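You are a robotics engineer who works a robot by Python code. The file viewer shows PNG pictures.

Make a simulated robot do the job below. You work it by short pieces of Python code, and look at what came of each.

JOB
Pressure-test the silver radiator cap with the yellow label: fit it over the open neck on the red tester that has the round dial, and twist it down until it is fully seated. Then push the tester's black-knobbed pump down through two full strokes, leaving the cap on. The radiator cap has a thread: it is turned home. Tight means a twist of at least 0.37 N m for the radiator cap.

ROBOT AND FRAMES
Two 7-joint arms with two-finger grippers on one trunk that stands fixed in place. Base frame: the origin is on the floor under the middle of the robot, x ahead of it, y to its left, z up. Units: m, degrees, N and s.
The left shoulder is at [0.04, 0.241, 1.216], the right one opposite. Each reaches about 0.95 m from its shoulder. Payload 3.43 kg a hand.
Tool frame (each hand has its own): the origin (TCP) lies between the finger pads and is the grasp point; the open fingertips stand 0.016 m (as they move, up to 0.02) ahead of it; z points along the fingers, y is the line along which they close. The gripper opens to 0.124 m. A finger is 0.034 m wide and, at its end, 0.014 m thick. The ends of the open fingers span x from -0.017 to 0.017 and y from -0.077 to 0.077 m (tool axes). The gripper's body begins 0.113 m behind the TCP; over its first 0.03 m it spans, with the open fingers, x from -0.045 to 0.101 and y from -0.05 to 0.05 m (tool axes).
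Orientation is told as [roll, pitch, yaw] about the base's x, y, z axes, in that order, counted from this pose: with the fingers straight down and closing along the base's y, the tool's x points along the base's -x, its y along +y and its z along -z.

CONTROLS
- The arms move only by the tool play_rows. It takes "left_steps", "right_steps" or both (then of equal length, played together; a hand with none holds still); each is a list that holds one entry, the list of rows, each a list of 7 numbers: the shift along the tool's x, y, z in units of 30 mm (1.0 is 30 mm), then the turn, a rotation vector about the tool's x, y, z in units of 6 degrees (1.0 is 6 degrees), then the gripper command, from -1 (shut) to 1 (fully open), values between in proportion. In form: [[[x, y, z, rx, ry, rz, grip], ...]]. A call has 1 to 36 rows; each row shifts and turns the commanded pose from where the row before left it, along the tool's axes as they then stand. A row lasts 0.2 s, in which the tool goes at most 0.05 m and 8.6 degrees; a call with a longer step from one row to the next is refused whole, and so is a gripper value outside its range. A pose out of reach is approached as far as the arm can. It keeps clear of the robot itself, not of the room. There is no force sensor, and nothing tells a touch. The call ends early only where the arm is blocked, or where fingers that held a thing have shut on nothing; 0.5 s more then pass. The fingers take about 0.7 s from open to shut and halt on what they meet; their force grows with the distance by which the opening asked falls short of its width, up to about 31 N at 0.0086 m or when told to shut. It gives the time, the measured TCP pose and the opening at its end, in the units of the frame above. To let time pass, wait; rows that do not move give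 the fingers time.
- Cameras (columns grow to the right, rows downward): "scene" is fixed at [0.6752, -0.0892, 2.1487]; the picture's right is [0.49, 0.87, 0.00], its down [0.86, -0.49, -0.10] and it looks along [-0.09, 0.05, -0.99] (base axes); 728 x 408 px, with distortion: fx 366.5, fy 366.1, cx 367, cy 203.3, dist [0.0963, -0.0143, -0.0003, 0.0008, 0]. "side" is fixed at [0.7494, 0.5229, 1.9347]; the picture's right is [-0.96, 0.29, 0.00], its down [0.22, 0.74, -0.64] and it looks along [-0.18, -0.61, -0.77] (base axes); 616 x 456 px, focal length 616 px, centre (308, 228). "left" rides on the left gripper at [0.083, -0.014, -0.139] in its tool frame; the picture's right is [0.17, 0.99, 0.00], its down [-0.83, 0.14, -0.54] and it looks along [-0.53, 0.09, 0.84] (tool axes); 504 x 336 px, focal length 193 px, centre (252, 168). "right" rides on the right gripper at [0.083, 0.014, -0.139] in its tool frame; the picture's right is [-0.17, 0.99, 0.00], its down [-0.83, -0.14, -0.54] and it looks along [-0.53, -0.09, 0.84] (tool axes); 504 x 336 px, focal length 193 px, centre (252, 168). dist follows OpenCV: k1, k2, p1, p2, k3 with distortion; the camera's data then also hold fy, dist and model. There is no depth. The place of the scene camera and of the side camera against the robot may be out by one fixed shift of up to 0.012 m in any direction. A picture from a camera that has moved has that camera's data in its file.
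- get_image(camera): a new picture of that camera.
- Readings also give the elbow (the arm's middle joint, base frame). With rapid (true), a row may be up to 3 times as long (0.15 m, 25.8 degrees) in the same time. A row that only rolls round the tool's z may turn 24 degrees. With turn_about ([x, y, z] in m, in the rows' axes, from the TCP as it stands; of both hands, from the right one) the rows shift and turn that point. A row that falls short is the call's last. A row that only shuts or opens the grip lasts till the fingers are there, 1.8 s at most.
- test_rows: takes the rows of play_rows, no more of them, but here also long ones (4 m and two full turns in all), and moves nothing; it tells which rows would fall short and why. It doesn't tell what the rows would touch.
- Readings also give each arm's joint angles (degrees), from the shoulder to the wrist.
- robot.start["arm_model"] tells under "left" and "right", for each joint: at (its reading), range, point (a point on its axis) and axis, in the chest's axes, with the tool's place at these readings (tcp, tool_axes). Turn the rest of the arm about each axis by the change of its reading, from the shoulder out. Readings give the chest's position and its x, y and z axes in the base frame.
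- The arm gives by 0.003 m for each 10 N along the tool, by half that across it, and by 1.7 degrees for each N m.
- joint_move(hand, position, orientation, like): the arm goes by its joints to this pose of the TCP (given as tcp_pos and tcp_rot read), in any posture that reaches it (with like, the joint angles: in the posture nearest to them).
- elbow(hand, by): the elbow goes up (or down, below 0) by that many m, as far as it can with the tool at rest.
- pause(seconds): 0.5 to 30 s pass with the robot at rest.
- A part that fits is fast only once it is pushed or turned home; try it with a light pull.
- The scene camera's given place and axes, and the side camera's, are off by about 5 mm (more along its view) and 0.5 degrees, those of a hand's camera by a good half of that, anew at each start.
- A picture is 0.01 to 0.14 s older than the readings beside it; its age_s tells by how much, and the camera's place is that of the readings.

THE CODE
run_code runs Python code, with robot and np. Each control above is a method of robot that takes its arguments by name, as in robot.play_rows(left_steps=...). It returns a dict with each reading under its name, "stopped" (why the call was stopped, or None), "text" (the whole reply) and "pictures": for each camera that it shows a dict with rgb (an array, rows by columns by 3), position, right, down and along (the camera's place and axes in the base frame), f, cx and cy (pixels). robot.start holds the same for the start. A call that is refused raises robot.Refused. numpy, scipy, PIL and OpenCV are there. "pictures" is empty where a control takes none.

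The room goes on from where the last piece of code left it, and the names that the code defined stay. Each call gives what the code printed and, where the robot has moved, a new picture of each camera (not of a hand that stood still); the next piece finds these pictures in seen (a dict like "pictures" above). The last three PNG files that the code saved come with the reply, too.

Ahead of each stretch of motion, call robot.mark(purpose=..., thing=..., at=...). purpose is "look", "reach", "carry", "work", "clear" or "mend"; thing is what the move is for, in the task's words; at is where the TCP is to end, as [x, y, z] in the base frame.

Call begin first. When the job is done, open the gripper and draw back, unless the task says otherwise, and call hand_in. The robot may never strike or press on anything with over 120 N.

Request:
begin()

```text
The code runs in /workdir/runs/start0.
time_s: 0.0
left_tcp_pos: [0.317, 0.124, 1.3971]
left_tcp_rot: [-0.2, 0.0, 0.1]
left_width: 0.124
left_joint angles: [147.5, 31.4, -90.7, 94.1, -95.2, 147.1, -165.4]
left_elbow: [0.2178, 0.4079, 1.4934]
right_tcp_pos: [0.318, -0.1201, 1.4282]
right_tcp_rot: [0.6, -0.2, -0.4]
right_width: 0.1243
right_joint angles: [160.0, 27.6, -106.7, 87.9, -84.2, 141.9, -172.5]
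right_elbow: [0.1658, -0.3848, 1.5284]
chest position: [0.0008, 0.0, 1.2158]
chest axes: [[1.0, 0.0, 0.0], [0.0, 1.0, 0.0], [0.0, 0.0, 1.0]]
at 0 s; pictures: scene, right, left, side
```

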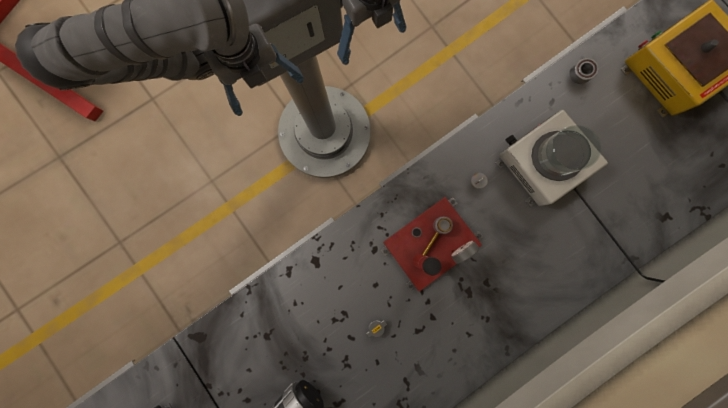

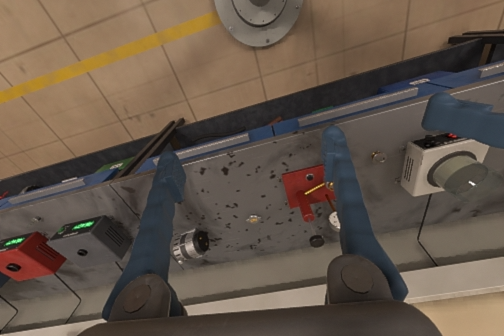

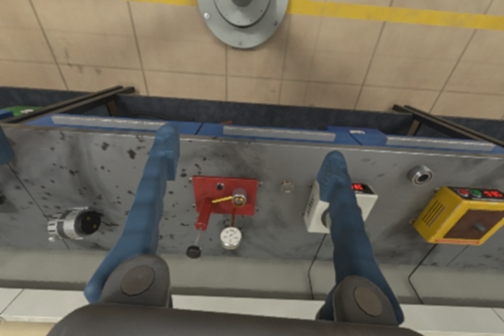

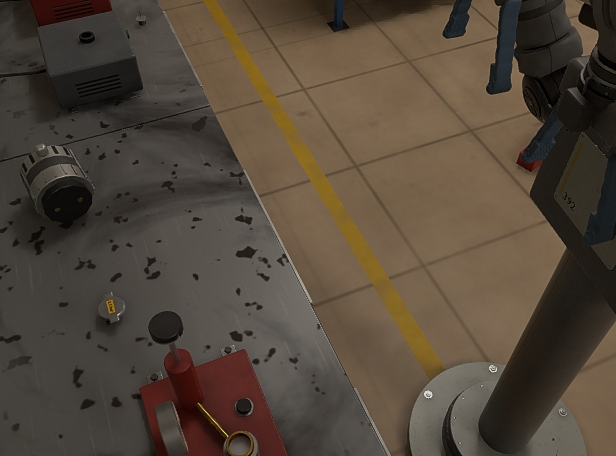

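```python
import cv2, json
from PIL import Image
S=robot.start
print(S.keys())
for k,v in S['pictures'].items():
    print(k,{a:(b if a!='rgb' else b.shape) for a,b in v.items()})
print(S['arm_model'])
def crop(p,box,s,name):
    im=Image.fromarray(p['rgb']).crop(box)
    im=im.resize((im.width*s,im.height*s),Image.BICUBIC); im.save(name)
P0=S['pictures']
crop(P0['scene'],(350,160,510,350),6,'a.png')
crop(P0['side'],(80,270,300,456),5,'b.png')
crop(P0['left'],(170,160,310,270),7,'c.png')
```

```text
dict_keys(['stopped', 'text', 'time_s', 'left_tcp_pos', 'left_tcp_rot', 'left_width', 'left_joint angles', 'left_elbow', 'right_tcp_pos', 'right_tcp_rot', 'right_width', 'right_joint angles', 'right_elbow', 'chest position', 'chest axes', 'pictures', 'arm_model'])
scene {'position': array([ 0.6752, -0.0892,  2.1487]), 'right': array([0.495 , 0.8689, 0.    ]), 'down': array([ 0.8642, -0.4924, -0.103 ]), 'along': array([-0.0895,  0.051 , -0.9947]), 'f': 366.5, 'cx': 367.0, 'cy': 203.3, 'fy': 366.1, 'dist': array([ 0.0963, -0.0143, -0.0003,  0.0008,  0.    ]), 'model': 'radial', 'age_s': 0.103, 'rgb': (408, 728, 3)}
right {'position': array([ 0.2344, -0.1074,  1.5659]), 'right': array([0.1719, 0.9851, 0.0087]), 'down': array([ 0.8282, -0.1493,  0.5401]), 'along': array([ 0.5334, -0.0856, -0.8415]), 'f': 193.0, 'cx': 252.0, 'cy': 168.0, 'age_s': 0.11, 'rgb': (336, 504, 3)}
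left {'position': array([0.2328, 0.1095, 1.5375]), 'right': array([-0.1689,  0.9857, -0.0032]), 'down': array([0.8303, 0.144 , 0.5385]), 'along': array([ 0.5312,  0.0883, -0.8426]), 'f': 193.0, 'cx': 252.0, 'cy': 168.0, 'age_s': 0.114, 'rgb': (336, 504, 3)}
side {'position': array([0.7494, 0.5229, 1.9347]), 'right': array([-0.958 ,  0.2867,  0.    ]), 'down': array([ 0.2207,  0.7374, -0.6384]), 'along': array([-0.183 , -0.6116, -0.7697]), 'f': 616.3, 'cx': 308.0, 'cy': 228.0, 'age_s': 0.102, 'rgb': (456, 616, 3)}
{'left': {'at': [147.54, 31.42, -90.66, 94.08, -95.25, 147.06, -165.41], 'range': [[-66.0, 170.0], [-23.0, 147.0], [-147.0, 147.0], [2.0, 144.0], [-164.0, 164.0], [-164.0, 164.0], [-172.0, 172.0]], 'point': [[0.04, 0.1684, 0.0], [0.04, 0.2413, 0.0], [0.0903, 0.2985, 0.0791], [0.2168, 0.4055, 0.2773], [0.259, 0.3253, 0.3413], [0.317, 0.1243, 0.4275], [0.317, 0.1242, 0.3725]], 'axis': [[0.0, -1.0, 0.0], [-0.8437, 0.0, 0.5368], [-0.4581, -0.5212, -0.72], [0.8404, 0.0099, -0.5418], [-0.2562, 0.8883, -0.3812], [0.2171, 0.8395, 0.4982], [0.0001, 0.0024, 1.0]], 'slides': [False, False, False, False, False, False, False], 'tcp': [0.317, 0.1237, 0.1825], 'tool_axes': [[-1.0, -0.0013, 0.0001], [-0.0013, 1.0, -0.0024], [-0.0001, -0.0024, -1.0]]}, 'right': {'at': [159.98, 27.62, -106.66, 87.92, -84.22, 141.94, -172.46], 'range': [[-66.0, 170.0], [-23.0, 147.0], [-147.0, 147.0], [2.0, 144.0], [-164.0, 164.0], [-164.0, 164.0], [-172.0, 172.0]], 'point': [[0.04, -0.1683, 0.0], [0.04, -0.2412, 0.0], [0.0733, -0.2922, 0.0915], [0.1643, -0.3845, 0.3149], [0.2193, -0.3115, 0.3777], [0.317, -0.1233, 0.4567], [0.3172, -0.1228, 0.4017]], 'axis': [[0.0, -1.0, 0.0], [0.9396, 0.0, -0.3423], [0.3033, -0.4636, 0.8325], [-0.8546, 0.254, 0.4528], [0.4322, 0.8314, 0.3492], [-0.1063, 0.8637,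 -0.4926], [0.0031, 0.0091, -1.0]], 'slides': [False, False, False, False, False, False, False], 'tcp': [0.3178, -0.1211, 0.2117], 'tool_axes': [[-1.0, 0.0068, -0.003], [0.0068, 0.9999, 0.0092], [0.0031, 0.0091, -1.0]]}}
at 0 s; pictures: a.png, b.png, c.png
```

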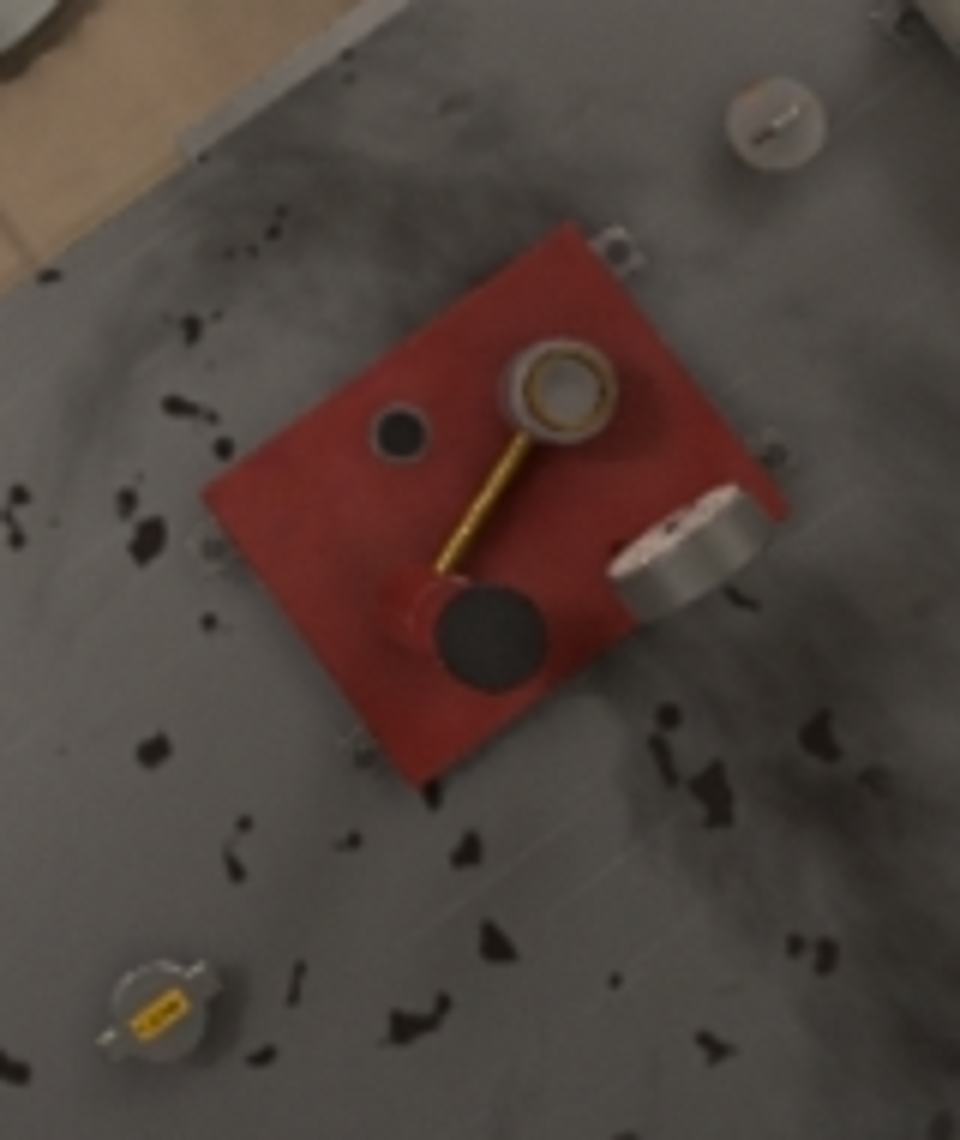

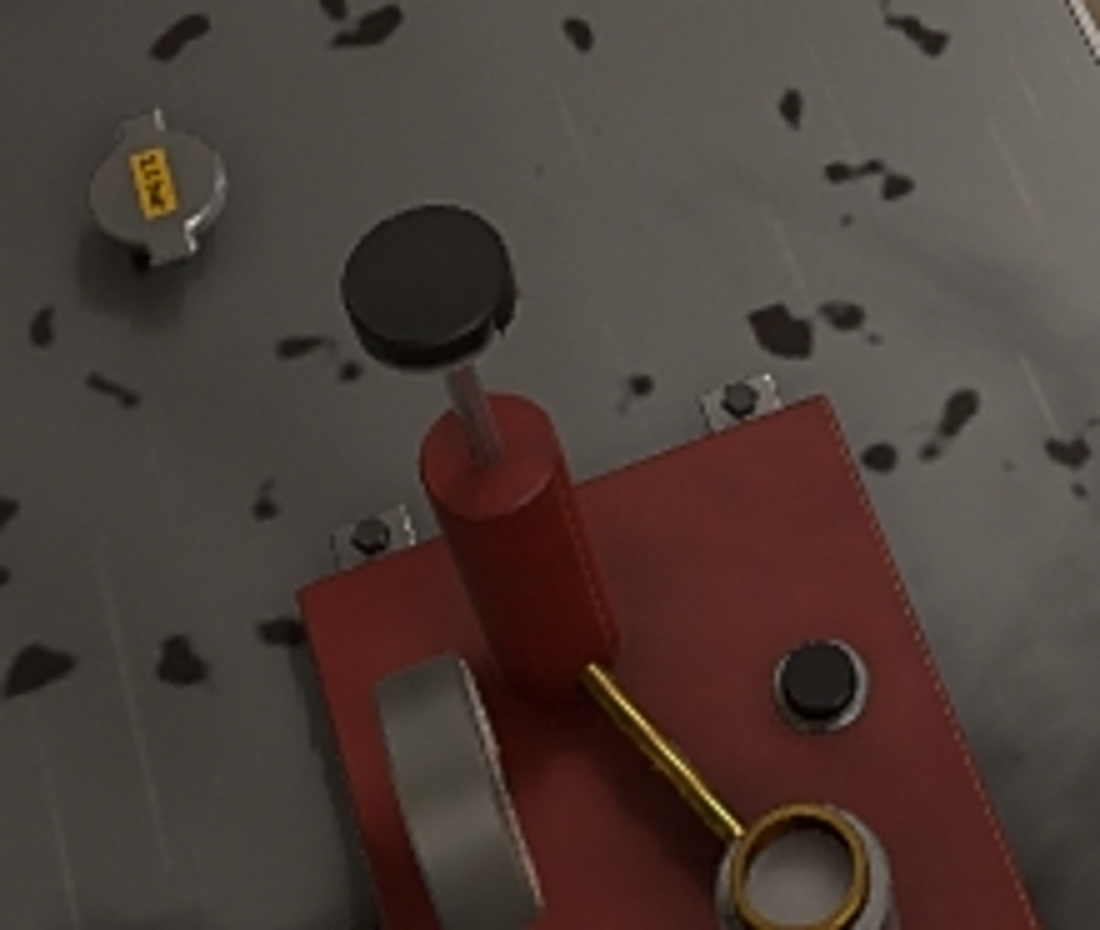

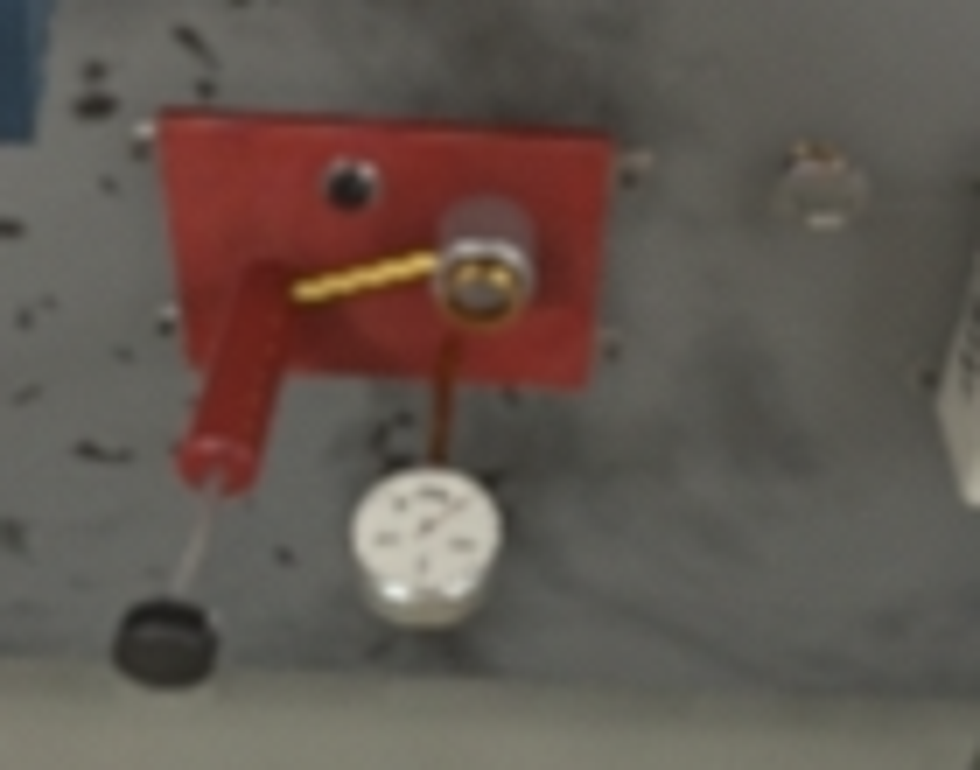

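```python
from scipy.spatial.transform import Rotation as Rot
def ray(p,u,v):
    fy=p.get('fy',p['f'])
    if 'dist' in p and p['dist'] is not None:
        K=np.array([[p['f'],0,p['cx']],[0,fy,p['cy']],[0,0,1]])
        x,y=cv2.undistortPoints(np.array([[[u,v]]],float),K,np.array(p['dist'],float))[0,0]
    else:
        x,y=(u-p['cx'])/p['f'],(v-p['cy'])/fy
    d=np.array(p['along'])+x*np.array(p['right'])+y*np.array(p['down'])
    return np.array(p['position']),d/np.linalg.norm(d)
def proj(p,X):
    X=np.atleast_2d(X)-np.array(p['position'])
    c=np.c_[X@p['right'],X@p['down'],X@p['along']]
    fy=p.get('fy',p['f'])
    K=np.array([[p['f'],0,p['cx']],[0,fy,p['cy']],[0,0,1]],float)
    d=np.array(p['dist'],float) if p.get('dist') is not None else np.zeros(5)
    return cv2.projectPoints(c.reshape(-1,1,3),np.zeros(3),np.zeros(3),K,d)[0].reshape(-1,2)
def tri(obs):
    A=np.zeros((3,3));b=np.zeros(3);R=[]
    for p,u,v in obs:
        o,d=ray(p,u,v);M=np.eye(3)-np.outer(d,d);A+=M;b+=M@o;R.append((o,M))
    X=np.linalg.solve(A,b)
    return X.round(4),[round(float(np.linalg.norm(M@(X-o))),4) for o,M in R]
def onz(p,u,v,z):
    o,d=ray(p,u,v);return o+d*(z-o[2])/d[2]
sc=lambda x,y:(P0['scene'],350+x/6-.5,160+y/6-.5)
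si=lambda x,y:(P0['side'],80+x/5-.5,270+y/5-.5)
le=lambda x,y:(P0['left'],170+x/7-.5,160+y/7-.5)
print('cap',tri([sc(160,1013),si(154,183)]))
print('knob',tri([sc(492,638),si(427,275),le(163,655)]))
print('neck',tri([sc(568,390),si(802,868),le(484,292)]))
print('btn',tri([sc(400,433),si(818,677),le(350,188)]))
print('c1',tri([sc(202,493),si(826,396),le(160,117)]))
print('c2',tri([sc(418,790),si(298,595),le(190,368)]))
print('c3',tri([sc(572,220),le(612,140)]))
print('c4',tri([sc(791,515),le(588,390)]))
print('blot',tri([sc(147,540),si(782,332),le(95,104)]))
print('blot',tri([sc(153,750),si(578,34)]))
print('blot',tri([sc(467,850),si(182,660)]))
print('dial',tri([sc(675,527),le(427,527)]))
print('barrel top',tri([si(488,455),le(215,465)]))
crop(P0['right'],(230,150,360,260),7,'c.png')
```

```text
cap (array([ 0.9302, -0.2008,  0.9258]), [0.0001, 0.0001])
knob (array([0.8146, 0.0229, 1.1664]), [0.0037, 0.0024, 0.0058])
neck (array([0.7498, 0.1477, 0.9728]), [0.0036, 0.0012, 0.0044])
btn (array([0.7288, 0.0649, 0.9236]), [0.0038, 0.0016, 0.0051])
c1 (array([ 0.7025, -0.0455,  0.9153]), [0.0026, 0.0023, 0.0046])
c2 (array([ 0.9   , -0.0244,  0.9131]), [0.0037, 0.0032, 0.0063])
c3 (array([0.6725, 0.2075, 0.9212]), [0.0052, 0.0052])
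c4 (array([0.8719, 0.2279, 0.9192]), [0.0043, 0.0043])
blot (array([ 0.7109, -0.0853,  0.9005]), [0.003, 0.0025, 0.0052])
blot (array([ 0.7774, -0.1283,  1.0597]), [0.0178, 0.0178])
blot (array([ 0.943 , -0.0133,  0.9029]), [0.0005, 0.0005])
dial (array([0.8243, 0.1348, 1.0761]), [0.0056, 0.0056])
barrel top (array([0.8167, 0.0188, 1.0535]), [0.0043, 0.0043])
at 0 s; pictures: c.png
```

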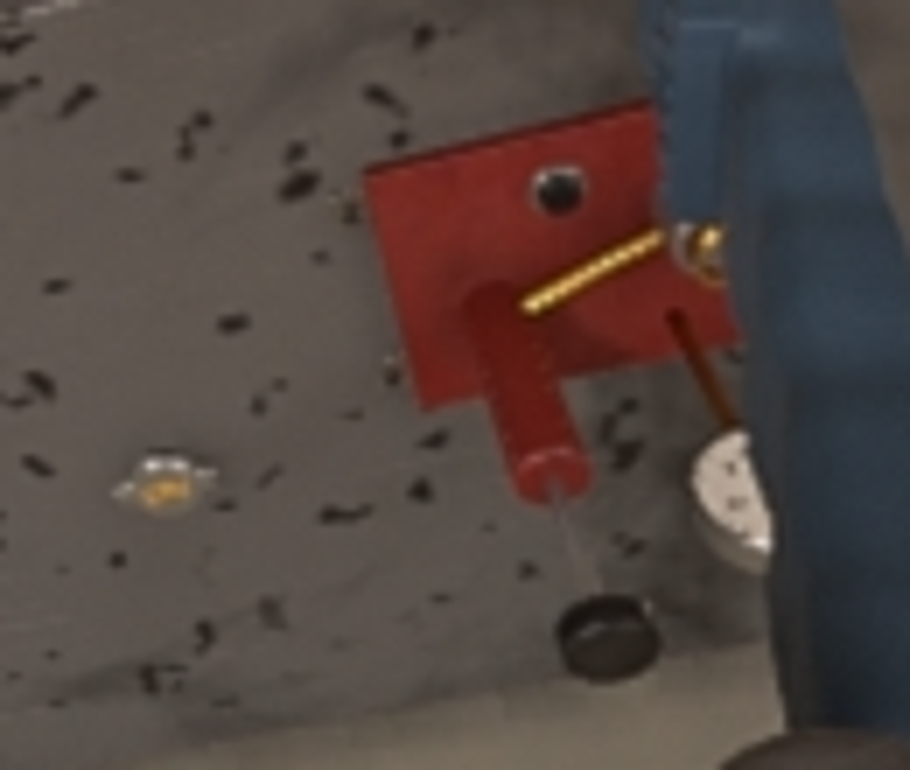

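```python
from scipy.optimize import least_squares, minimize
AM=S['arm_model']; CH=np.array(S['chest position'])
def fk(h,q,full=False):
    m=AM[h];R=np.eye(3);t=np.zeros(3);pts=[]
    for i in range(7):
        a=np.array(m['axis'][i],float);a/=np.linalg.norm(a);p=np.array(m['point'][i])
        pts.append(R@p+t+CH)
        Ri=Rot.from_rotvec(a*np.radians(q[i]-m['at'][i])).as_matrix()
        t=R@(p-Ri@p)+t;R=R@Ri
    T=np.array(m['tool_axes']).T
    U,_,Vt=np.linalg.svd(T);T=U@Vt
    if full: return R@np.array(m['tcp'])+t+CH,R@T,pts
    return R@np.array(m['tcp'])+t+CH,R@T
R0=np.diag([-1.,1,-1])
def rpy2R(r): return Rot.from_euler('xyz',r,degrees=True).as_matrix()@R0
def R2rpy(R): return Rot.from_matrix(R@R0.T).as_euler('xyz',degrees=True)
for h in ['left','right']:
    print(h,rpy2R(S[h+'_tcp_rot']).round(4),fk(h,AM[h]['at'])[1].round(4))
    for e in [2,5,8,10,15,20,25,30,40]:
        q=list(AM[h]['at']);q[3]=e
        _,_,pts=fk(h,q,True);print(e,round(np.linalg.norm(pts[5]-pts[1]),4),end='; ')
    print()
ri=lambda x,y:(P0['right'],230+x/7-.5,150+y/7-.5)
print('cap',tri([sc(160,1013),si(154,183),ri(165,491)]))
print('knob',tri([le(163,655),ri(610,652)]))
print('btn',tri([le(350,188),ri(560,193)]))
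print('c1',tri([le(160,117),ri(364,177)]))
print('c2',tri([le(190,368),ri(422,410)]))
print('blot',tri([le(95,104),ri(298,186)]))
help(robot.test_rows)
print([a for a in dir(robot) if not a.startswith('_')])
```

```text
left [[-1.     -0.0017  0.    ]
 [-0.0017  1.     -0.0035]
 [ 0.     -0.0035 -1.    ]] [[-1.0e+00 -1.3e-03 -1.0e-04]
 [-1.3e-03  1.0e+00 -2.4e-03]
 [ 1.0e-04 -2.4e-03 -1.0e+00]]
2 0.6999; 5 0.701; 8 0.7016; 10 0.7018; 15 0.7012; 20 0.6992; 25 0.696; 30 0.6914; 40 0.6783; 
right [[-1.      0.0069  0.0036]
 [ 0.007   0.9999  0.0104]
 [-0.0035  0.0105 -0.9999]] [[-1.      0.0068  0.0031]
 [ 0.0068  0.9999  0.0091]
 [-0.003   0.0092 -1.    ]]
2 0.7; 5 0.701; 8 0.7016; 10 0.7018; 15 0.7012; 20 0.6992; 25 0.696; 30 0.6914; 40 0.6783; 
cap (array([ 0.932 , -0.2087,  0.9197]), [0.0073, 0.0029, 0.0099])
knob (array([0.8296, 0.0145, 1.1561]), [0.0012, 0.0012])
btn (array([0.7475, 0.0577, 0.8983]), [0.0011, 0.0011])
c1 (array([ 0.7237, -0.0578,  0.8857]), [0.0013, 0.0013])
c2 (array([ 0.9242, -0.0361,  0.8892]), [0.0017, 0.0017])
blot (array([ 0.7291, -0.0984,  0.8761]), [0.0005, 0.0005])
Help on function call in module __main__:

call(**given)

['Refused', 'start']
at 0 s; pictures: none, as the robot has not moved
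```

```python
def rect(p,z,x0=0.6,x1=1.15,y0=-0.55,y1=0.4,res=0.001):
    xs=np.arange(x0,x1,res);ys=np.arange(y0,y1,res)
    X,Y=np.meshgrid(xs,ys,indexing='ij')
    uv=proj(p,np.c_[X.ravel(),Y.ravel(),np.full(X.size,z)]).astype(np.float32)
    return cv2.remap(p['rgb'],uv[:,0].reshape(X.shape),uv[:,1].reshape(X.shape),cv2.INTER_CUBIC)
RR={k:rect(P0[k],0.895) for k in P0}
Image.fromarray(np.vstack([np.hstack([RR['scene'],RR['side']]),np.hstack([RR['left'],RR['right']])])).save('a.png')
```

```text
at 0 s; pictures: a.png
```

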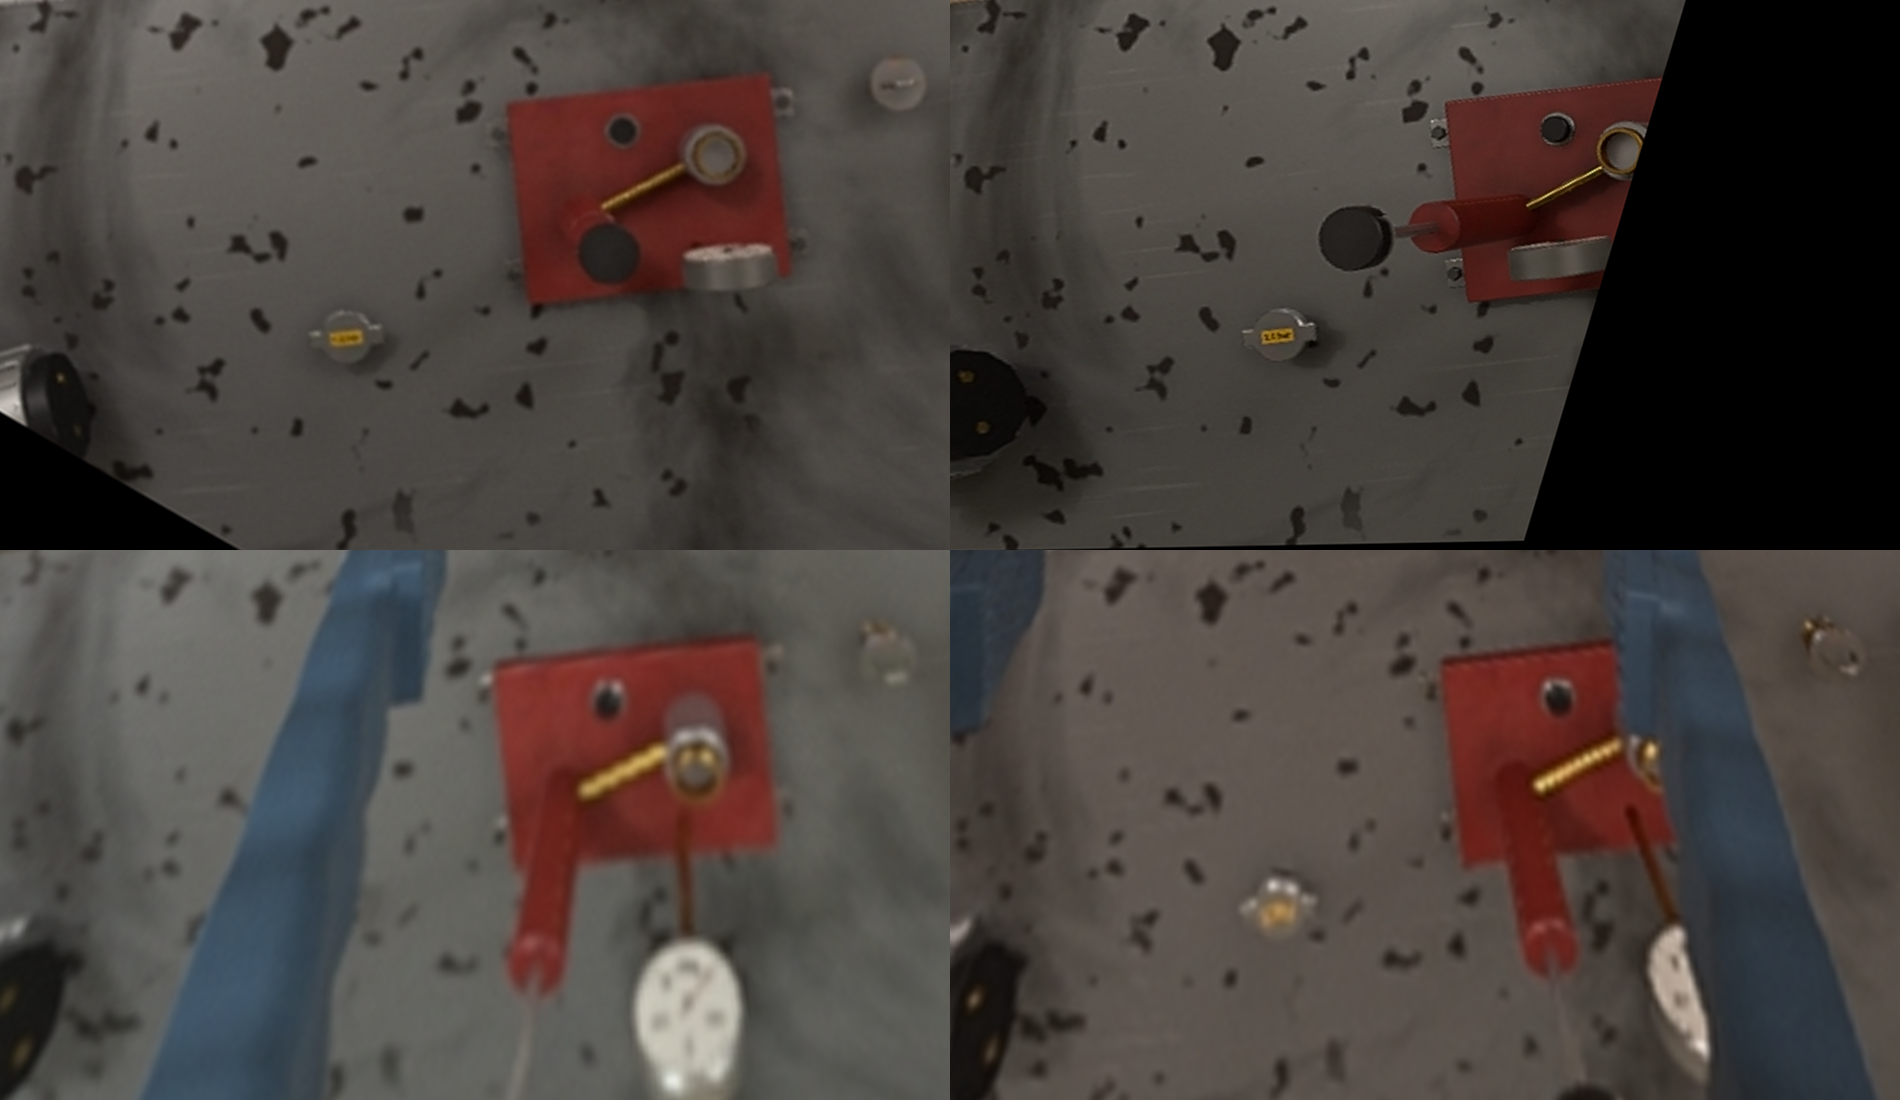

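```python
from scipy import ndimage as ndi
X0,Y0,RES=0.6,-0.55,0.001
def feat(im,s=1.5):
    g=np.log(im.astype(np.float32).mean(2)+8)
    return (cv2.GaussianBlur(g,(0,0),s)-cv2.GaussianBlur(g,(0,0),12)).astype(np.float32)
blots=[(183,32),(277,48),(346,24),(411,64),(369,86),(468,108),(523,56),(152,133),(308,162),(413,214),(242,246),(275,245),(260,320),(176,320),(104,294),(208,380),(297,427),(383,385),(420,360),(468,408),(525,396),(537,346),(427,283),(600,498),(674,484),(348,524),(403,510),(32,178),(738,388),(672,384),(665,343),(572,443),(189,420)]
FS=feat(RR['scene'])
def match(p,z=0.895,sr=16,thr=0.75,s=1.5):
    F=feat(rect(p,z),s);out={};w=20
    Fp=np.pad(F,60);Sp=np.pad(FS,60)
    for i,(c,r) in enumerate(blots):
        T=Sp[r+60-w:r+61+w,c+60-w:c+61+w];W=Fp[r+60-w-sr:r+61+w+sr,c+60-w-sr:c+61+w+sr]
        m=cv2.matchTemplate(W,T,cv2.TM_CCOEFF_NORMED);a,b=np.unravel_index(m.argmax(),m.shape)
        if m.max()<thr or a in(0,2*sr) or b in(0,2*sr): continue
        da=.5*(m[a-1,b]-m[a+1,b])/(m[a-1,b]-2*m[a,b]+m[a+1,b]);db=.5*(m[a,b-1]-m[a,b+1])/(m[a,b-1]-2*m[a,b]+m[a,b+1])
        uv=proj(p,[X0+(r+a+da-sr)*RES,Y0+(c+b+db-sr)*RES,z])[0]
        H,Wd=p['rgb'].shape[:2]
        if 8<uv[0]<Wd-8 and 8<uv[1]<H-8: out[i]=uv
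    return out
OBS=[] # (cam name, pic, point key, uv)
for k in P0:
    m=match(P0[k]);print(k,len(m))
    OBS+=[(k,P0[k],i,uv) for i,uv in m.items()]
man={'knob':[sc(492,638),si(427,275),le(163,658),ri(610,652)],'neck':[sc(568,390),si(802,868),le(484,292)],
'btn':[sc(400,433),si(818,677),le(350,190),ri(560,195)],'c1':[sc(202,493),si(826,396),le(160,117),ri(364,177)],
'c2':[sc(418,790),si(298,595),le(190,368),ri(422,410)],'c3':[sc(572,220),le(612,140)],'c4':[sc(791,515),le(588,390)],'cap':[sc(160,1013),si(154,183),ri(165,491)]}
nm={id(v):k for k,v in P0.items()}
for key,l in man.items():
    OBS+=[(nm[id(p)],p,key,np.array([u,v])) for p,u,v in l]
CAMS=['scene','side','left','right']
def corr(p,c):
    q=dict(p);R=np.array([p['right'],p['down'],p['along']]).T
    U,_,Vt=np.linalg.svd(R);R=U@Vt
    q['position']=np.array(p['position'])+R@c[:3]+(c[6:9] if len(c)>6 else 0)
    R=R@Rot.from_rotvec(c[3:6]).as_matrix()
    q['right'],q['down'],q['along']=R.T
    return q
def BA(OBS):
    keys=sorted({o[2] for o in OBS},key=str);idx={};x=[0.]*27+[0.895]
    for k in keys:
        idx[k]=len(x)
        if isinstance(k,int): x+=[X0+blots[k][1]*RES,Y0+blots[k][0]*RES]
        else: x+=list(tri([(o[1],*o[3]) for o in OBS if o[2]==k])[0])
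    groups={}
    for o in OBS: groups.setdefault(id(o[1]),[]).append(o)
    def cc(x,n):
        i=CAMS.index(n);return np.r_[x[6*i:6*i+6],x[24:27]] if i<2 else x[6*i:6*i+6]
    def pt(x,k): return np.r_[x[idx[k]:idx[k]+2],x[27]] if isinstance(k,int) else x[idx[k]:idx[k]+3]
    def res(x):
        r=[]
        for g in groups.values():
            q=corr(g[0][1],cc(x,g[0][0]))
            e=proj(q,np.array([pt(x,o[2]) for o in g]))-np.array([o[3] for o in g])
            r.append((e/np.array([0.25 if isinstance(o[2],int) else 0.45 for o in g])[:,None]).ravel())
        for i in range(4):
            s=1 if i<2 else .55
            r.append(x[6*i:6*i+6]/(s*np.array([.003,.003,.005,.005,.005,.005])))
        r.append(x[24:27]/.005)
        return np.concatenate(r)
    s=least_squares(res,np.array(x),loss='soft_l1',f_scale=2,x_scale=.001)
    cov=np.linalg.inv(s.jac.T@s.jac);sd=np.sqrt(np.diag(cov))
    print('rms',np.sqrt(np.mean(s.fun**2)),'bench',s.x[27].round(4),sd[27].round(4))
    C={n:cc(s.x,n) for n in CAMS}
    for n in CAMS: print(n,(C[n]*1000).round(1))
    PT={k:pt(s.x,k) for k in keys}
    for k in keys:
        if not isinstance(k,int): print(k,PT[k].round(4),sd[idx[k]:idx[k]+3].round(4))
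    return C,PT,s.x[27]
C,PT,ZB=BA(OBS)
```

```text
scene 33
right 4
left 18
side 25
rms 0.3198258544698725 bench 0.8947 0.0052
scene [-0.9  2.   2.4 -3.3 -3.5  3.   2.9 -4.3  0.3]
side [ 0.2 -0.6 -2.9  1.2 -1.6  6.6  2.9 -4.3  0.3]
left [-0.6 -0.4  0.5  1.2 -1.8 -2.9]
right [ 1.1 -0.1 -1.3 -0.2  3.2  0.8]
btn [0.735  0.0566 0.9171] [0.0037 0.0021 0.0052]
c1 [ 0.7078 -0.0549  0.9077] [0.0036 0.0022 0.0053]
c2 [ 0.9068 -0.0336  0.9061] [0.0048 0.0024 0.0054]
c3 [0.6791 0.2027 0.9079] [0.0038 0.0026 0.0064]
c4 [0.8798 0.2225 0.9075] [0.0049 0.0028 0.0063]
cap [ 0.9366 -0.2145  0.9209] [0.0051 0.0031 0.0054]
knob [0.8202 0.0156 1.1633] [0.0041 0.002  0.0035]
neck [0.7556 0.1398 0.9666] [0.0038 0.0022 0.005 ]
at 0 s; pictures: none, as the robot has not moved
```

```python
OBS=[o for o in OBS if not(o[0]=='right' and isinstance(o[2],int))]
m=match(P0['right'],sr=24);print(len(m));OBS+=[('right',P0['right'],i,uv) for i,uv in m.items()]
C,PT,ZB=BA(OBS)
SH={'left':np.array([0.0408,0.2413,1.2158]),'right':np.array([0.0408,-0.2412,1.2158])}
for h in SH:
  for n,dz in [('cap',-.008),('neck',.01),('knob',0),('knob',-.08)]:
    X=PT[n]+[0,0,dz];d=X-SH[h];az=np.arctan2(d[1],d[0])
    print(h,n,round(np.degrees(az)),[(t,round(float(np.linalg.norm(X-.245*np.array([np.sin(np.radians(t))*np.cos(az),np.sin(np.radians(t))*np.sin(az),-np.cos(np.radians(t))])-SH[h])),3)) for t in [0,5,10,20,30,40,50,55,60,65,70]])
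crop(P0['side'],(88,283,138,338),18,'a.png')
crop(P0['scene'],(360,312,396,344),25,'b.png')
crop(P0['side'],(210,410,270,456),16,'c.png')
```

```text
31
rms 0.3435473119050773 bench 0.8961 0.0051
scene [-0.3  1.9  2.7 -3.5 -3.9  2.7  3.3 -3.4 -0.2]
side [ 0.2 -0.8 -2.1  1.6 -1.9  6.5  3.3 -3.4 -0.2]
left [-0.4  0.4  0.9  0.7 -1.5 -3.3]
right [ 0.5 -0.8 -1.8 -2.8  5.8  1.9]
btn [0.7355 0.0576 0.9189] [0.0037 0.0021 0.0051]
c1 [ 0.7084 -0.0538  0.9093] [0.0036 0.0022 0.0052]
c2 [ 0.9069 -0.0324  0.9081] [0.0047 0.0023 0.0053]
c3 [0.6796 0.2032 0.9091] [0.0038 0.0025 0.0063]
c4 [0.8799 0.223  0.9088] [0.0049 0.0028 0.0062]
cap [ 0.9368 -0.2129  0.9229] [0.005  0.003  0.0053]
knob [0.8206 0.0166 1.1645] [0.004  0.0019 0.0034]
neck [0.756  0.1404 0.9677] [0.0038 0.0022 0.005 ]
left cap -27 [(0, 1.006), (5, 0.985), (10, 0.964), (20, 0.923), (30, 0.886), (40, 0.855), (50, 0.829), (55, 0.82), (60, 0.812), (65, 0.807), (70, 0.804)]
left neck -8 [(0, 0.722), (5, 0.701), (10, 0.68), (20, 0.639), (30, 0.6), (40, 0.567), (50, 0.541), (55, 0.531), (60, 0.523), (65, 0.518), (70, 0.516)]
left knob -16 [(0, 0.834), (5, 0.813), (10, 0.792), (20, 0.749), (30, 0.708), (40, 0.668), (50, 0.633), (55, 0.617), (60, 0.604), (65, 0.592), (70, 0.582)]
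left knob -16 [(0, 0.819), (5, 0.798), (10, 0.777), (20, 0.734), (30, 0.694), (40, 0.656), (50, 0.624), (55, 0.611), (60, 0.599), (65, 0.59), (70, 0.583)]
right cap 2 [(0, 0.898), (5, 0.877), (10, 0.856), (20, 0.816), (30, 0.779), (40, 0.748), (50, 0.723), (55, 0.714), (60, 0.707), (65, 0.703), (70, 0.701)]
right neck 28 [(0, 0.811), (5, 0.789), (10, 0.768), (20, 0.727), (30, 0.689), (40, 0.655), (50, 0.628), (55, 0.618), (60, 0.61), (65, 0.604), (70, 0.601)]
right knob 18 [(0, 0.844), (5, 0.823), (10, 0.802), (20, 0.759), (30, 0.717), (40, 0.678), (50, 0.642), (55, 0.627), (60, 0.613), (65, 0.602), (70, 0.592)]
right knob 18 [(0, 0.829), (5, 0.808), (10, 0.786), (20, 0.744), (30, 0.703), (40, 0.666), (50, 0.634), (55, 0.621), (60, 0.609), (65, 0.6), (70, 0.593)]
at 0 s; pictures: a.png, b.png, c.png
```

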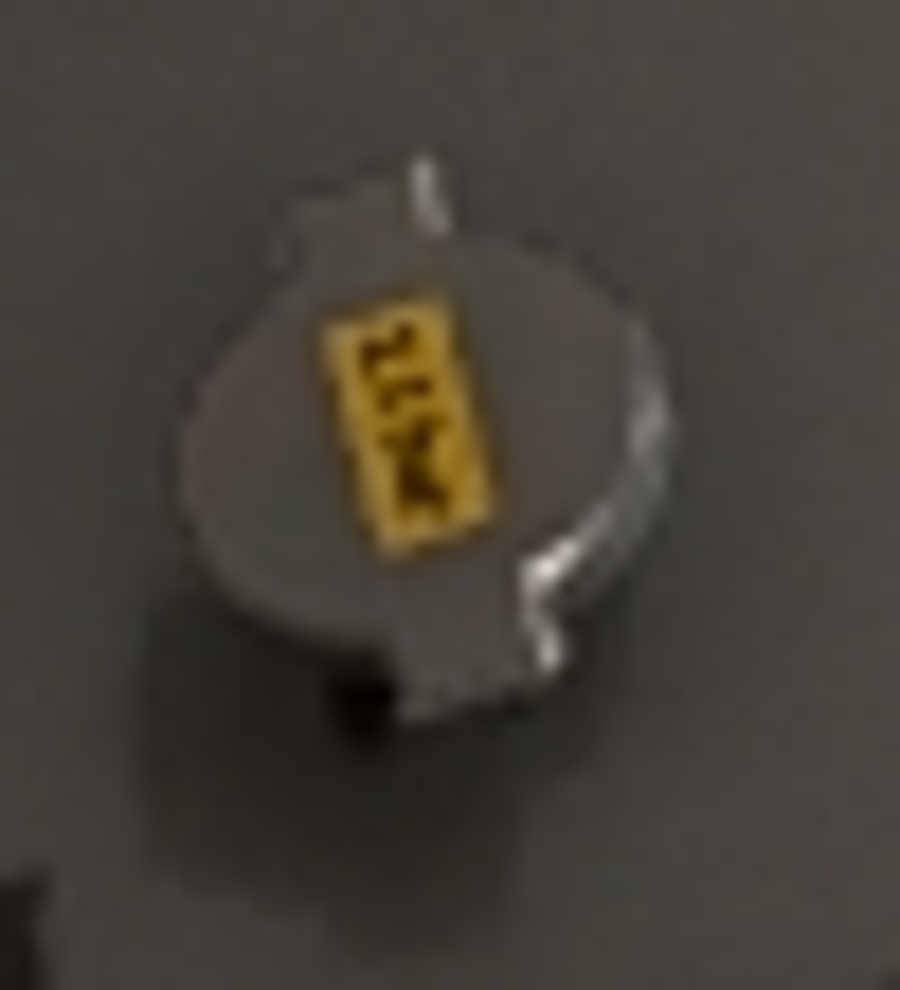

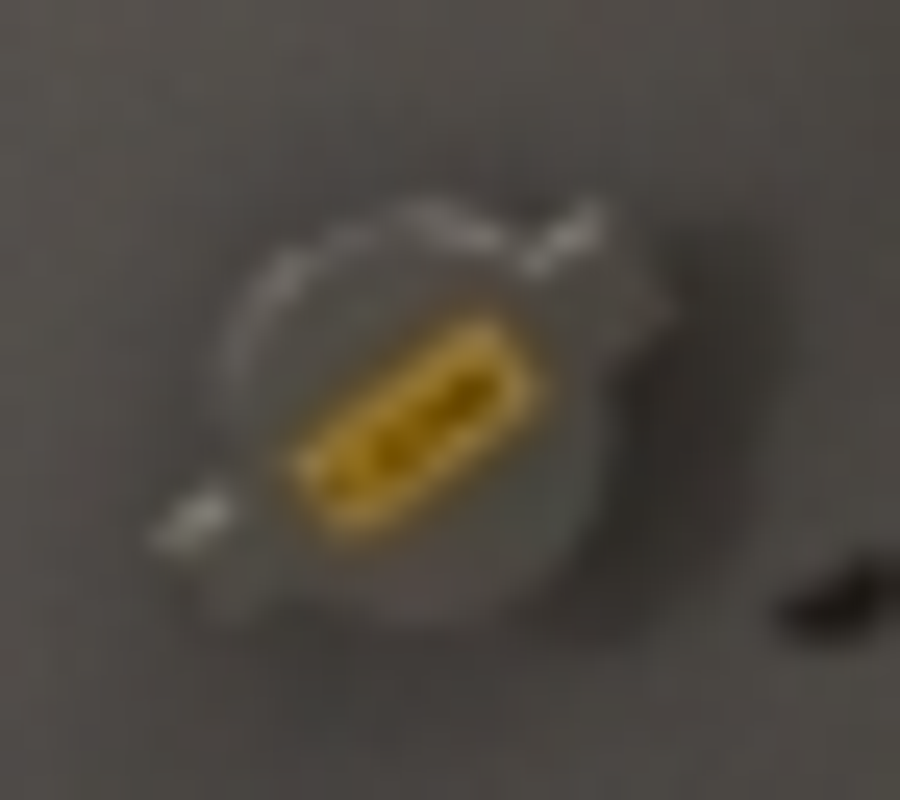

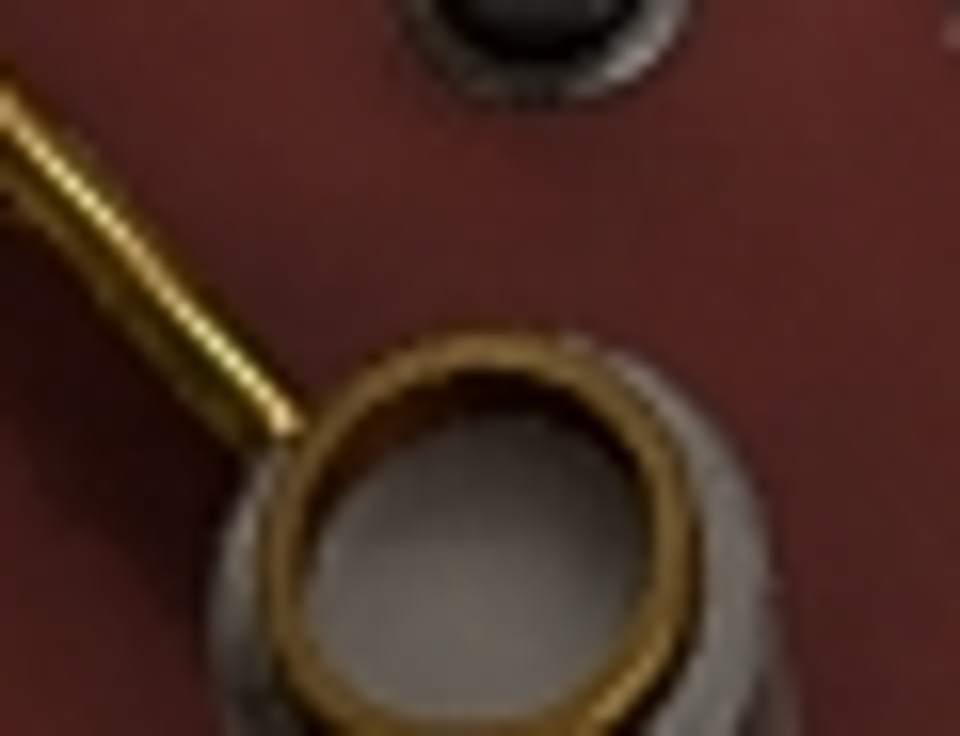

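```python
from scipy.spatial.transform import Slerp
def Rz(a): return Rot.from_euler('z',a,degrees=True).as_matrix()
def Ry(a): return Rot.from_euler('y',a,degrees=True).as_matrix()
def lean(t,a,roll=0): return Rz(a)@Ry(-t)@Rz(180+roll)@R0
def row(p0,Ra,p1,Rb,g):
    return list(map(float,np.r_[Ra.T@(np.array(p1)-p0)/.03,np.degrees(Rot.from_matrix(Ra.T@Rb).as_rotvec())/6,g]))
def G(w): return float(np.clip(w/.124*2-1,-1,1))
def pose(r,h): return np.array(r[h+'_tcp_pos']),rpy2R(r[h+'_tcp_rot'])
sdC=corr(P0['side'],C['side']);scC=corr(P0['scene'],C['scene'])
zc=PT['cap'][2]
f=lambda x,y,z=zc:onz(sdC,88+x/18-.5,283+y/18-.5,z)
E=[f(285,205),f(420,160),f(400,705),f(545,660)]
print(np.round(E,4));ax=(E[2]+E[3]-E[0]-E[1])/2;print('ears',np.linalg.norm(ax),np.degrees(np.arctan2(ax[1],ax[0])),np.linalg.norm(E[2]-E[3]))
ax=f(440,540)-f(382,308);print('label',np.degrees(np.arctan2(ax[1],ax[0])),np.linalg.norm(ax))
print('dia',np.linalg.norm(f(182,470)-f(640,385)))
f2=lambda x,y:onz(sdC,210+x/16-.5,410+y/16-.5,PT['neck'][2])
print('neck dia',np.linalg.norm(f2(265,570)-f2(690,515)))
p,R=pose(S,'right')
for sgn in (1,-1):
  pm=np.array([.5,-.25,1.25]);Rm=lean(30,0,90*sgn)
  p1=np.array([.75,-.22,1.05]);R1=lean(63,5)
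  p2=np.array([.928,-.213,.92])
  r=robot.test_rows(right_steps=[[row(p,R,pm,Rm,1),row(pm,Rm,p1,R1,1),row(p1,R1,p2,R1,1)]])
  print(sgn,r['text'])
def ik(h,p,R,q0,w=1e-4):
    lo,hi=np.array(AM[h]['range']).T;q0=np.clip(q0,lo+1,hi-1)
    def e(q):
        a,B=fk(h,q);return np.r_[(a-p),.3*Rot.from_matrix(R.T@B).as_rotvec(),w*np.radians(q-q0)]
    s=least_squares(e,q0,bounds=(lo,hi));return s.x,np.linalg.norm(s.fun[:6])
```

```text
[[ 0.9476 -0.2458  0.9229]
 [ 0.9329 -0.2475  0.9229]
 [ 0.9414 -0.1779  0.9229]
 [ 0.9262 -0.1789  0.9229]]
ears 0.06856986788157314 95.3869197072017 0.01528492722357148
label 95.80080259582938 0.03194208282410914
dia 0.048416243857250185
neck dia 0.04209595817883558
1 right hand would fall short: row 2, 3 (row 2: joint 5 at its end (1 is at the shoulder); short by 0.016 m and 5.0 degrees; another posture of the arm reaches the last pose)
-1 right hand would fall short: row 1, 2, 3 (row 1: joint 7 at its end (1 is at the shoulder); short by 0.282 m and 94.0 degrees; another posture of the arm reaches the last pose)
at 0 s; pictures: scene, side
```

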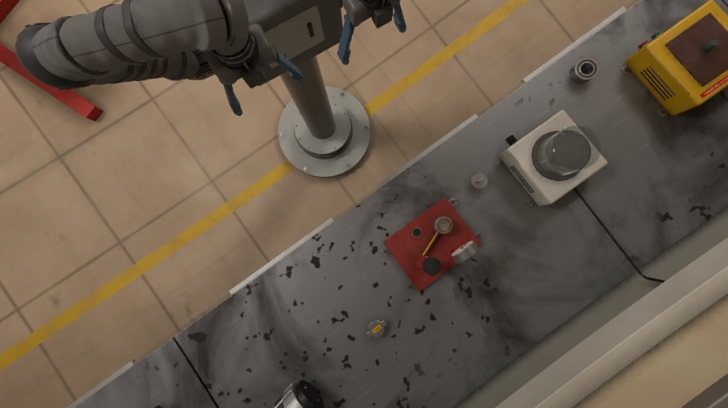

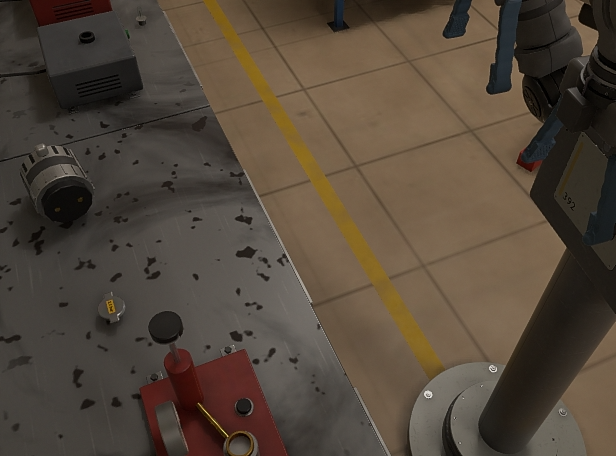

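```python
rng=np.random.default_rng(0)
def postures(h,p,R,n=40):
    lo,hi=np.array(AM[h]['range']).T;out=[]
    for i in range(n):
        q,e=ik(h,p,R,rng.uniform(lo,hi))
        if e<1e-3: out.append(q)
    out.sort(key=lambda q:(q[5]>0,q[2]))
    for q in out: print(q.round(0),fk(h,q,True)[2][3].round(3))
    return out
print('pre');_=postures('right',np.array([.80,-.226,1.03]),lean(60,5.5),24)
print('grasp');_=postures('right',np.array([.928,-.214,.92]),lean(63,5.5),24)
print('neck');_=postures('right',np.array([.75,.134,.98]),lean(63,45),24)
```

```text
pre
[  58.   34.  -49.   87.   46.  -68. -124.] [ 0.321 -0.425  1.064]
[  47.   21.  -26.   87.   40.  -76. -139.] [ 0.314 -0.362  1.002]
[ 49. -23.  30.  87.  13. -81. 170.] [ 0.317 -0.113  1.011]
[  94.   40. -106.   87. -157.   47.   62.] [ 0.339 -0.455  1.228]
[  79.   41.  -84.   87. -161.   55.   46.] [ 0.332 -0.46   1.165]
[  72.   40.  -72.   87. -164.   59.   37.] [ 0.328 -0.454  1.131]
[  72.   40.  -72.   87. -164.   59.   37.] [ 0.328 -0.454  1.131]
[ 42.   3.  -3.  87. 164.  82. -25.] [ 0.311 -0.26   0.967]
[ 44. -10.  13.  87. 155.  83. -41.] [ 0.313 -0.184  0.975]
[ 49. -23.  30.  87. 147.  81. -56.] [ 0.317 -0.113  1.011]
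grasp
[  85.    6. -147.   26.   60.   -4.  -93.] [ 0.403 -0.265  1.158]
[ 62.  -2.   7.  26.  14. -30. 172.] [ 0.379 -0.231  1.072]
[ 65.  -8.  38.  26.  -1. -30. 155.] [ 0.382 -0.207  1.082]
[ 85.  -7. 147.  26. -54. -14.  92.] [ 0.403 -0.211  1.158]
[  85.    6. -147.   26. -121.    4.   84.] [ 0.403 -0.265  1.158]
[  85.    6. -147.   26. -121.    4.   84.] [ 0.403 -0.265  1.158]
[  75.   12.  -92.   26. -131.   17.   35.] [ 0.393 -0.287  1.121]
[  71.   12.  -74.   26. -140.   20.   24.] [ 0.389 -0.285  1.106]
[  63.    5.  -26.   26. -164.   28.   -4.] [ 0.381 -0.26   1.077]
[  63.    5.  -26.   26. -164.   28.   -4.] [ 0.381 -0.26   1.077]
[ 66. -10.  45.  26. 160.  30. -44.] [ 0.383 -0.203  1.086]
[ 80. -12. 118.  26. 129.  20. -80.] [ 0.398 -0.194  1.141]
neck
[ 102.    1. -136.   70.  -16.  -12.  -31.] [ 0.404 -0.226  1.272]
[  94.    7. -120.   70.   29.  -13.  -91.] [ 0.408 -0.261  1.227]
[  52.    0.  -42.   70.   52.  -54. -170.] [ 0.343 -0.222  1.007]
[  50.   -1.  -39.   70.   52.  -55. -172.] [ 0.338 -0.214  1.002]
[ 43. -16. -15.  70.  43. -67. 172.] [ 0.302 -0.134  0.98 ]
[ 42. -23.  -4.  70.  38. -70. 164.] [ 0.288 -0.096  0.985]
[ 42. -23.  -4.  70.  38. -70. 164.] [ 0.288 -0.096  0.985]
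[ 42. -23.  -4.  70.  38. -70. 164.] [ 0.288 -0.096  0.985]
[ 106.   -4. -146.   70.  138.   17.  171.] [ 0.397 -0.198  1.294]
[ 101.    2. -134.   70.  164.   12.  135.] [ 0.405 -0.232  1.266]
[  94.    7. -120.   70. -157.   13.   82.] [ 0.408 -0.261  1.227]
[  89.   10. -110.   70. -144.   17.   57.] [ 0.406 -0.274  1.198]
[  76.   12.  -88.   70. -139.   29.   25.] [ 0.395 -0.285  1.129]
[  76.   12.  -87.   70. -139.   29.   25.] [ 0.395 -0.285  1.128]
[  72.   11.  -81.   70. -140.   33.   18.] [ 0.39  -0.283  1.108]
at 0 s; pictures: none, as the robot has not moved
```

```python
def test(h,start,wps):
    p,R=start;rows=[]
    for a,B in wps:
        rows.append(row(p,R,np.array(a),B,1));p,R=np.array(a),B
    try: return robot.test_rows(**{h+'_steps':[rows]})['text']
    except robot.Refused as e: return 'REF '+str(e)
st=pose(S,'right')
N=PT['neck']
for pm,tm,p1,t1 in [([.55,-.25,1.25],40,[.80,-.226,1.03],68),([.55,-.3,1.25],40,[.80,-.226,1.0],66),([.55,-.2,1.25],45,[.82,-.226,1.0],70),([.55,-.25,1.25],40,[.82,-.226,.98],63)]:
    print(test('right',st,[(pm,lean(tm,0,90)),(p1,lean(t1,5.5)),([.928,-.214,.92],lean(63,5.5)),([.88,-.2,.98],lean(63,5.5)),([.72,-.05,1.02],lean(63,25)),([.72,.1,1.02],lean(63,45)),(N+[0,0,.01],lean(63,50)),(N+[0,0,.01],lean(63,20)),(N+[0,0,.01],lean(63,-10))]))
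```

```text
right hand would fall short: row 2, 3, 5 (row 2: joint 5 at its end (1 is at the shoulder); short by 0.047 m and 13.0 degrees; another posture of the arm reaches the last pose)
right hand would fall short: row 2, 3, 5 (row 2: joint 5 at its end (1 is at the shoulder); short by 0.049 m and 12.0 degrees; another posture of the arm reaches the last pose)
right hand would fall short: row 2, 3, 5 (row 2: joint 5 at its end (1 is at the shoulder); short by 0.094 m and 23.0 degrees; another posture of the arm reaches the last pose)
right hand would fall short: row 2, 5 (row 2: joint 5 at its end (1 is at the shoulder); short by 0.021 m and 5.0 degrees; another posture of the arm reaches the last pose)
at 0 s; pictures: scene, side
```

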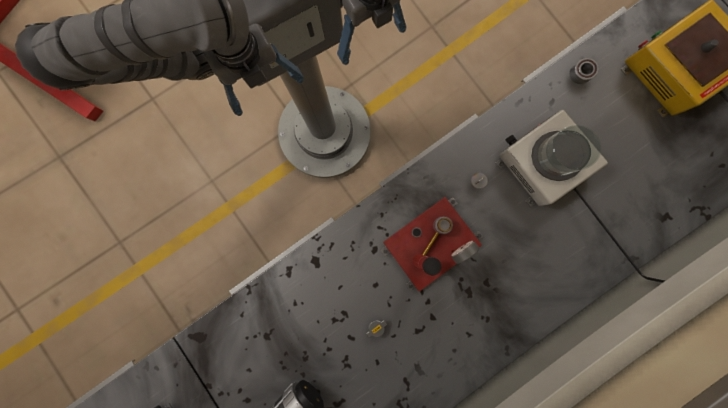

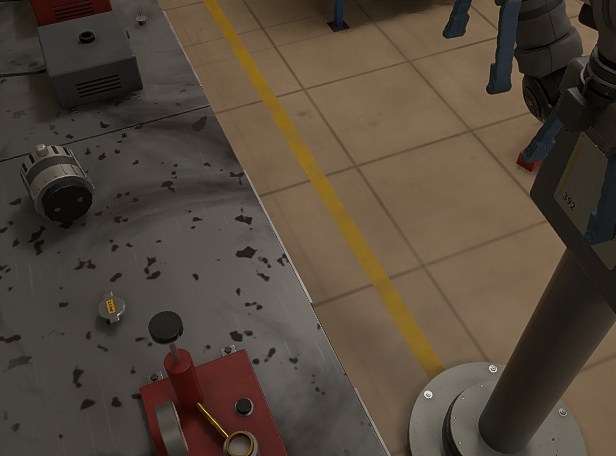

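```python
for pm,tm,p1,t1,a1 in [([.6,-.25,1.25],30,[.84,-.226,1.0],55,5.5),([.6,-.25,1.25],30,[.86,-.22,1.0],58,5.5),([.7,-.25,1.25],40,[.88,-.22,1.0],63,5.5),([.6,-.25,1.25],20,[.82,-.226,1.0],45,5.5),([.6,-.2,1.25],30,[.84,-.2,1.0],55,-5)]:
    print(test('right',st,[(pm,lean(tm,0,90)),(p1,lean(t1,a1)),([.928,-.214,.92],lean(63,5.5)),([.915,-.21,.98],lean(63,5.5)),([.73,-.1,1.02],lean(63,10)),([.72,.1,1.02],lean(63,30)),(N+[0,0,.01],lean(63,50)),(N+[0,0,.01],lean(63,20)),(N+[0,0,.01],lean(63,-10))]))
for t,x in [(55,.92),(55,.924),(58,.924),(58,.928),(60,.928),(60,.932),(63,.932),(63,.936)]:
    print(t,x,test('right',st,[([.6,-.25,1.25],lean(20,0,90)),([.82,-.226,1.0],lean(45,5.5)),([x,-.214,.92],lean(t,5.5))]))
```

```text
right hand would fall short: row 5, 6, 7 (row 5: joint 5 at its end (1 is at the shoulder); short by 0.121 m and 3.0 degrees; another posture of the arm reaches the last pose)
right hand would fall short: row 5, 6, 7 (row 5: joint 5 at its end (1 is at the shoulder); short by 0.121 m and 3.0 degrees; another posture of the arm reaches the last pose)
right hand would fall short: row 5, 6, 7 (row 5: joint 5 at its end (1 is at the shoulder); short by 0.121 m and 3.0 degrees; another posture of the arm reaches the last pose)
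right hand would fall short: row 5, 6, 7 (row 5: joint 5 at its end (1 is at the shoulder); short by 0.121 m and 3.0 degrees; another posture of the arm reaches the last pose)
right hand would fall short: row 5, 6 (row 5: joint 5 at its end (1 is at the shoulder); short by 0.12 m and 3.0 degrees; another posture of the arm reaches the last pose)
55 0.92 every row is in reach
55 0.924 every row is in reach
58 0.924 every row is in reach
58 0.928 every row is in reach
60 0.928 every row is in reach
60 0.932 every row is in reach
63 0.932 every row is in reach
63 0.936 every row is in reach
at 0 s; pictures: scene, side
```

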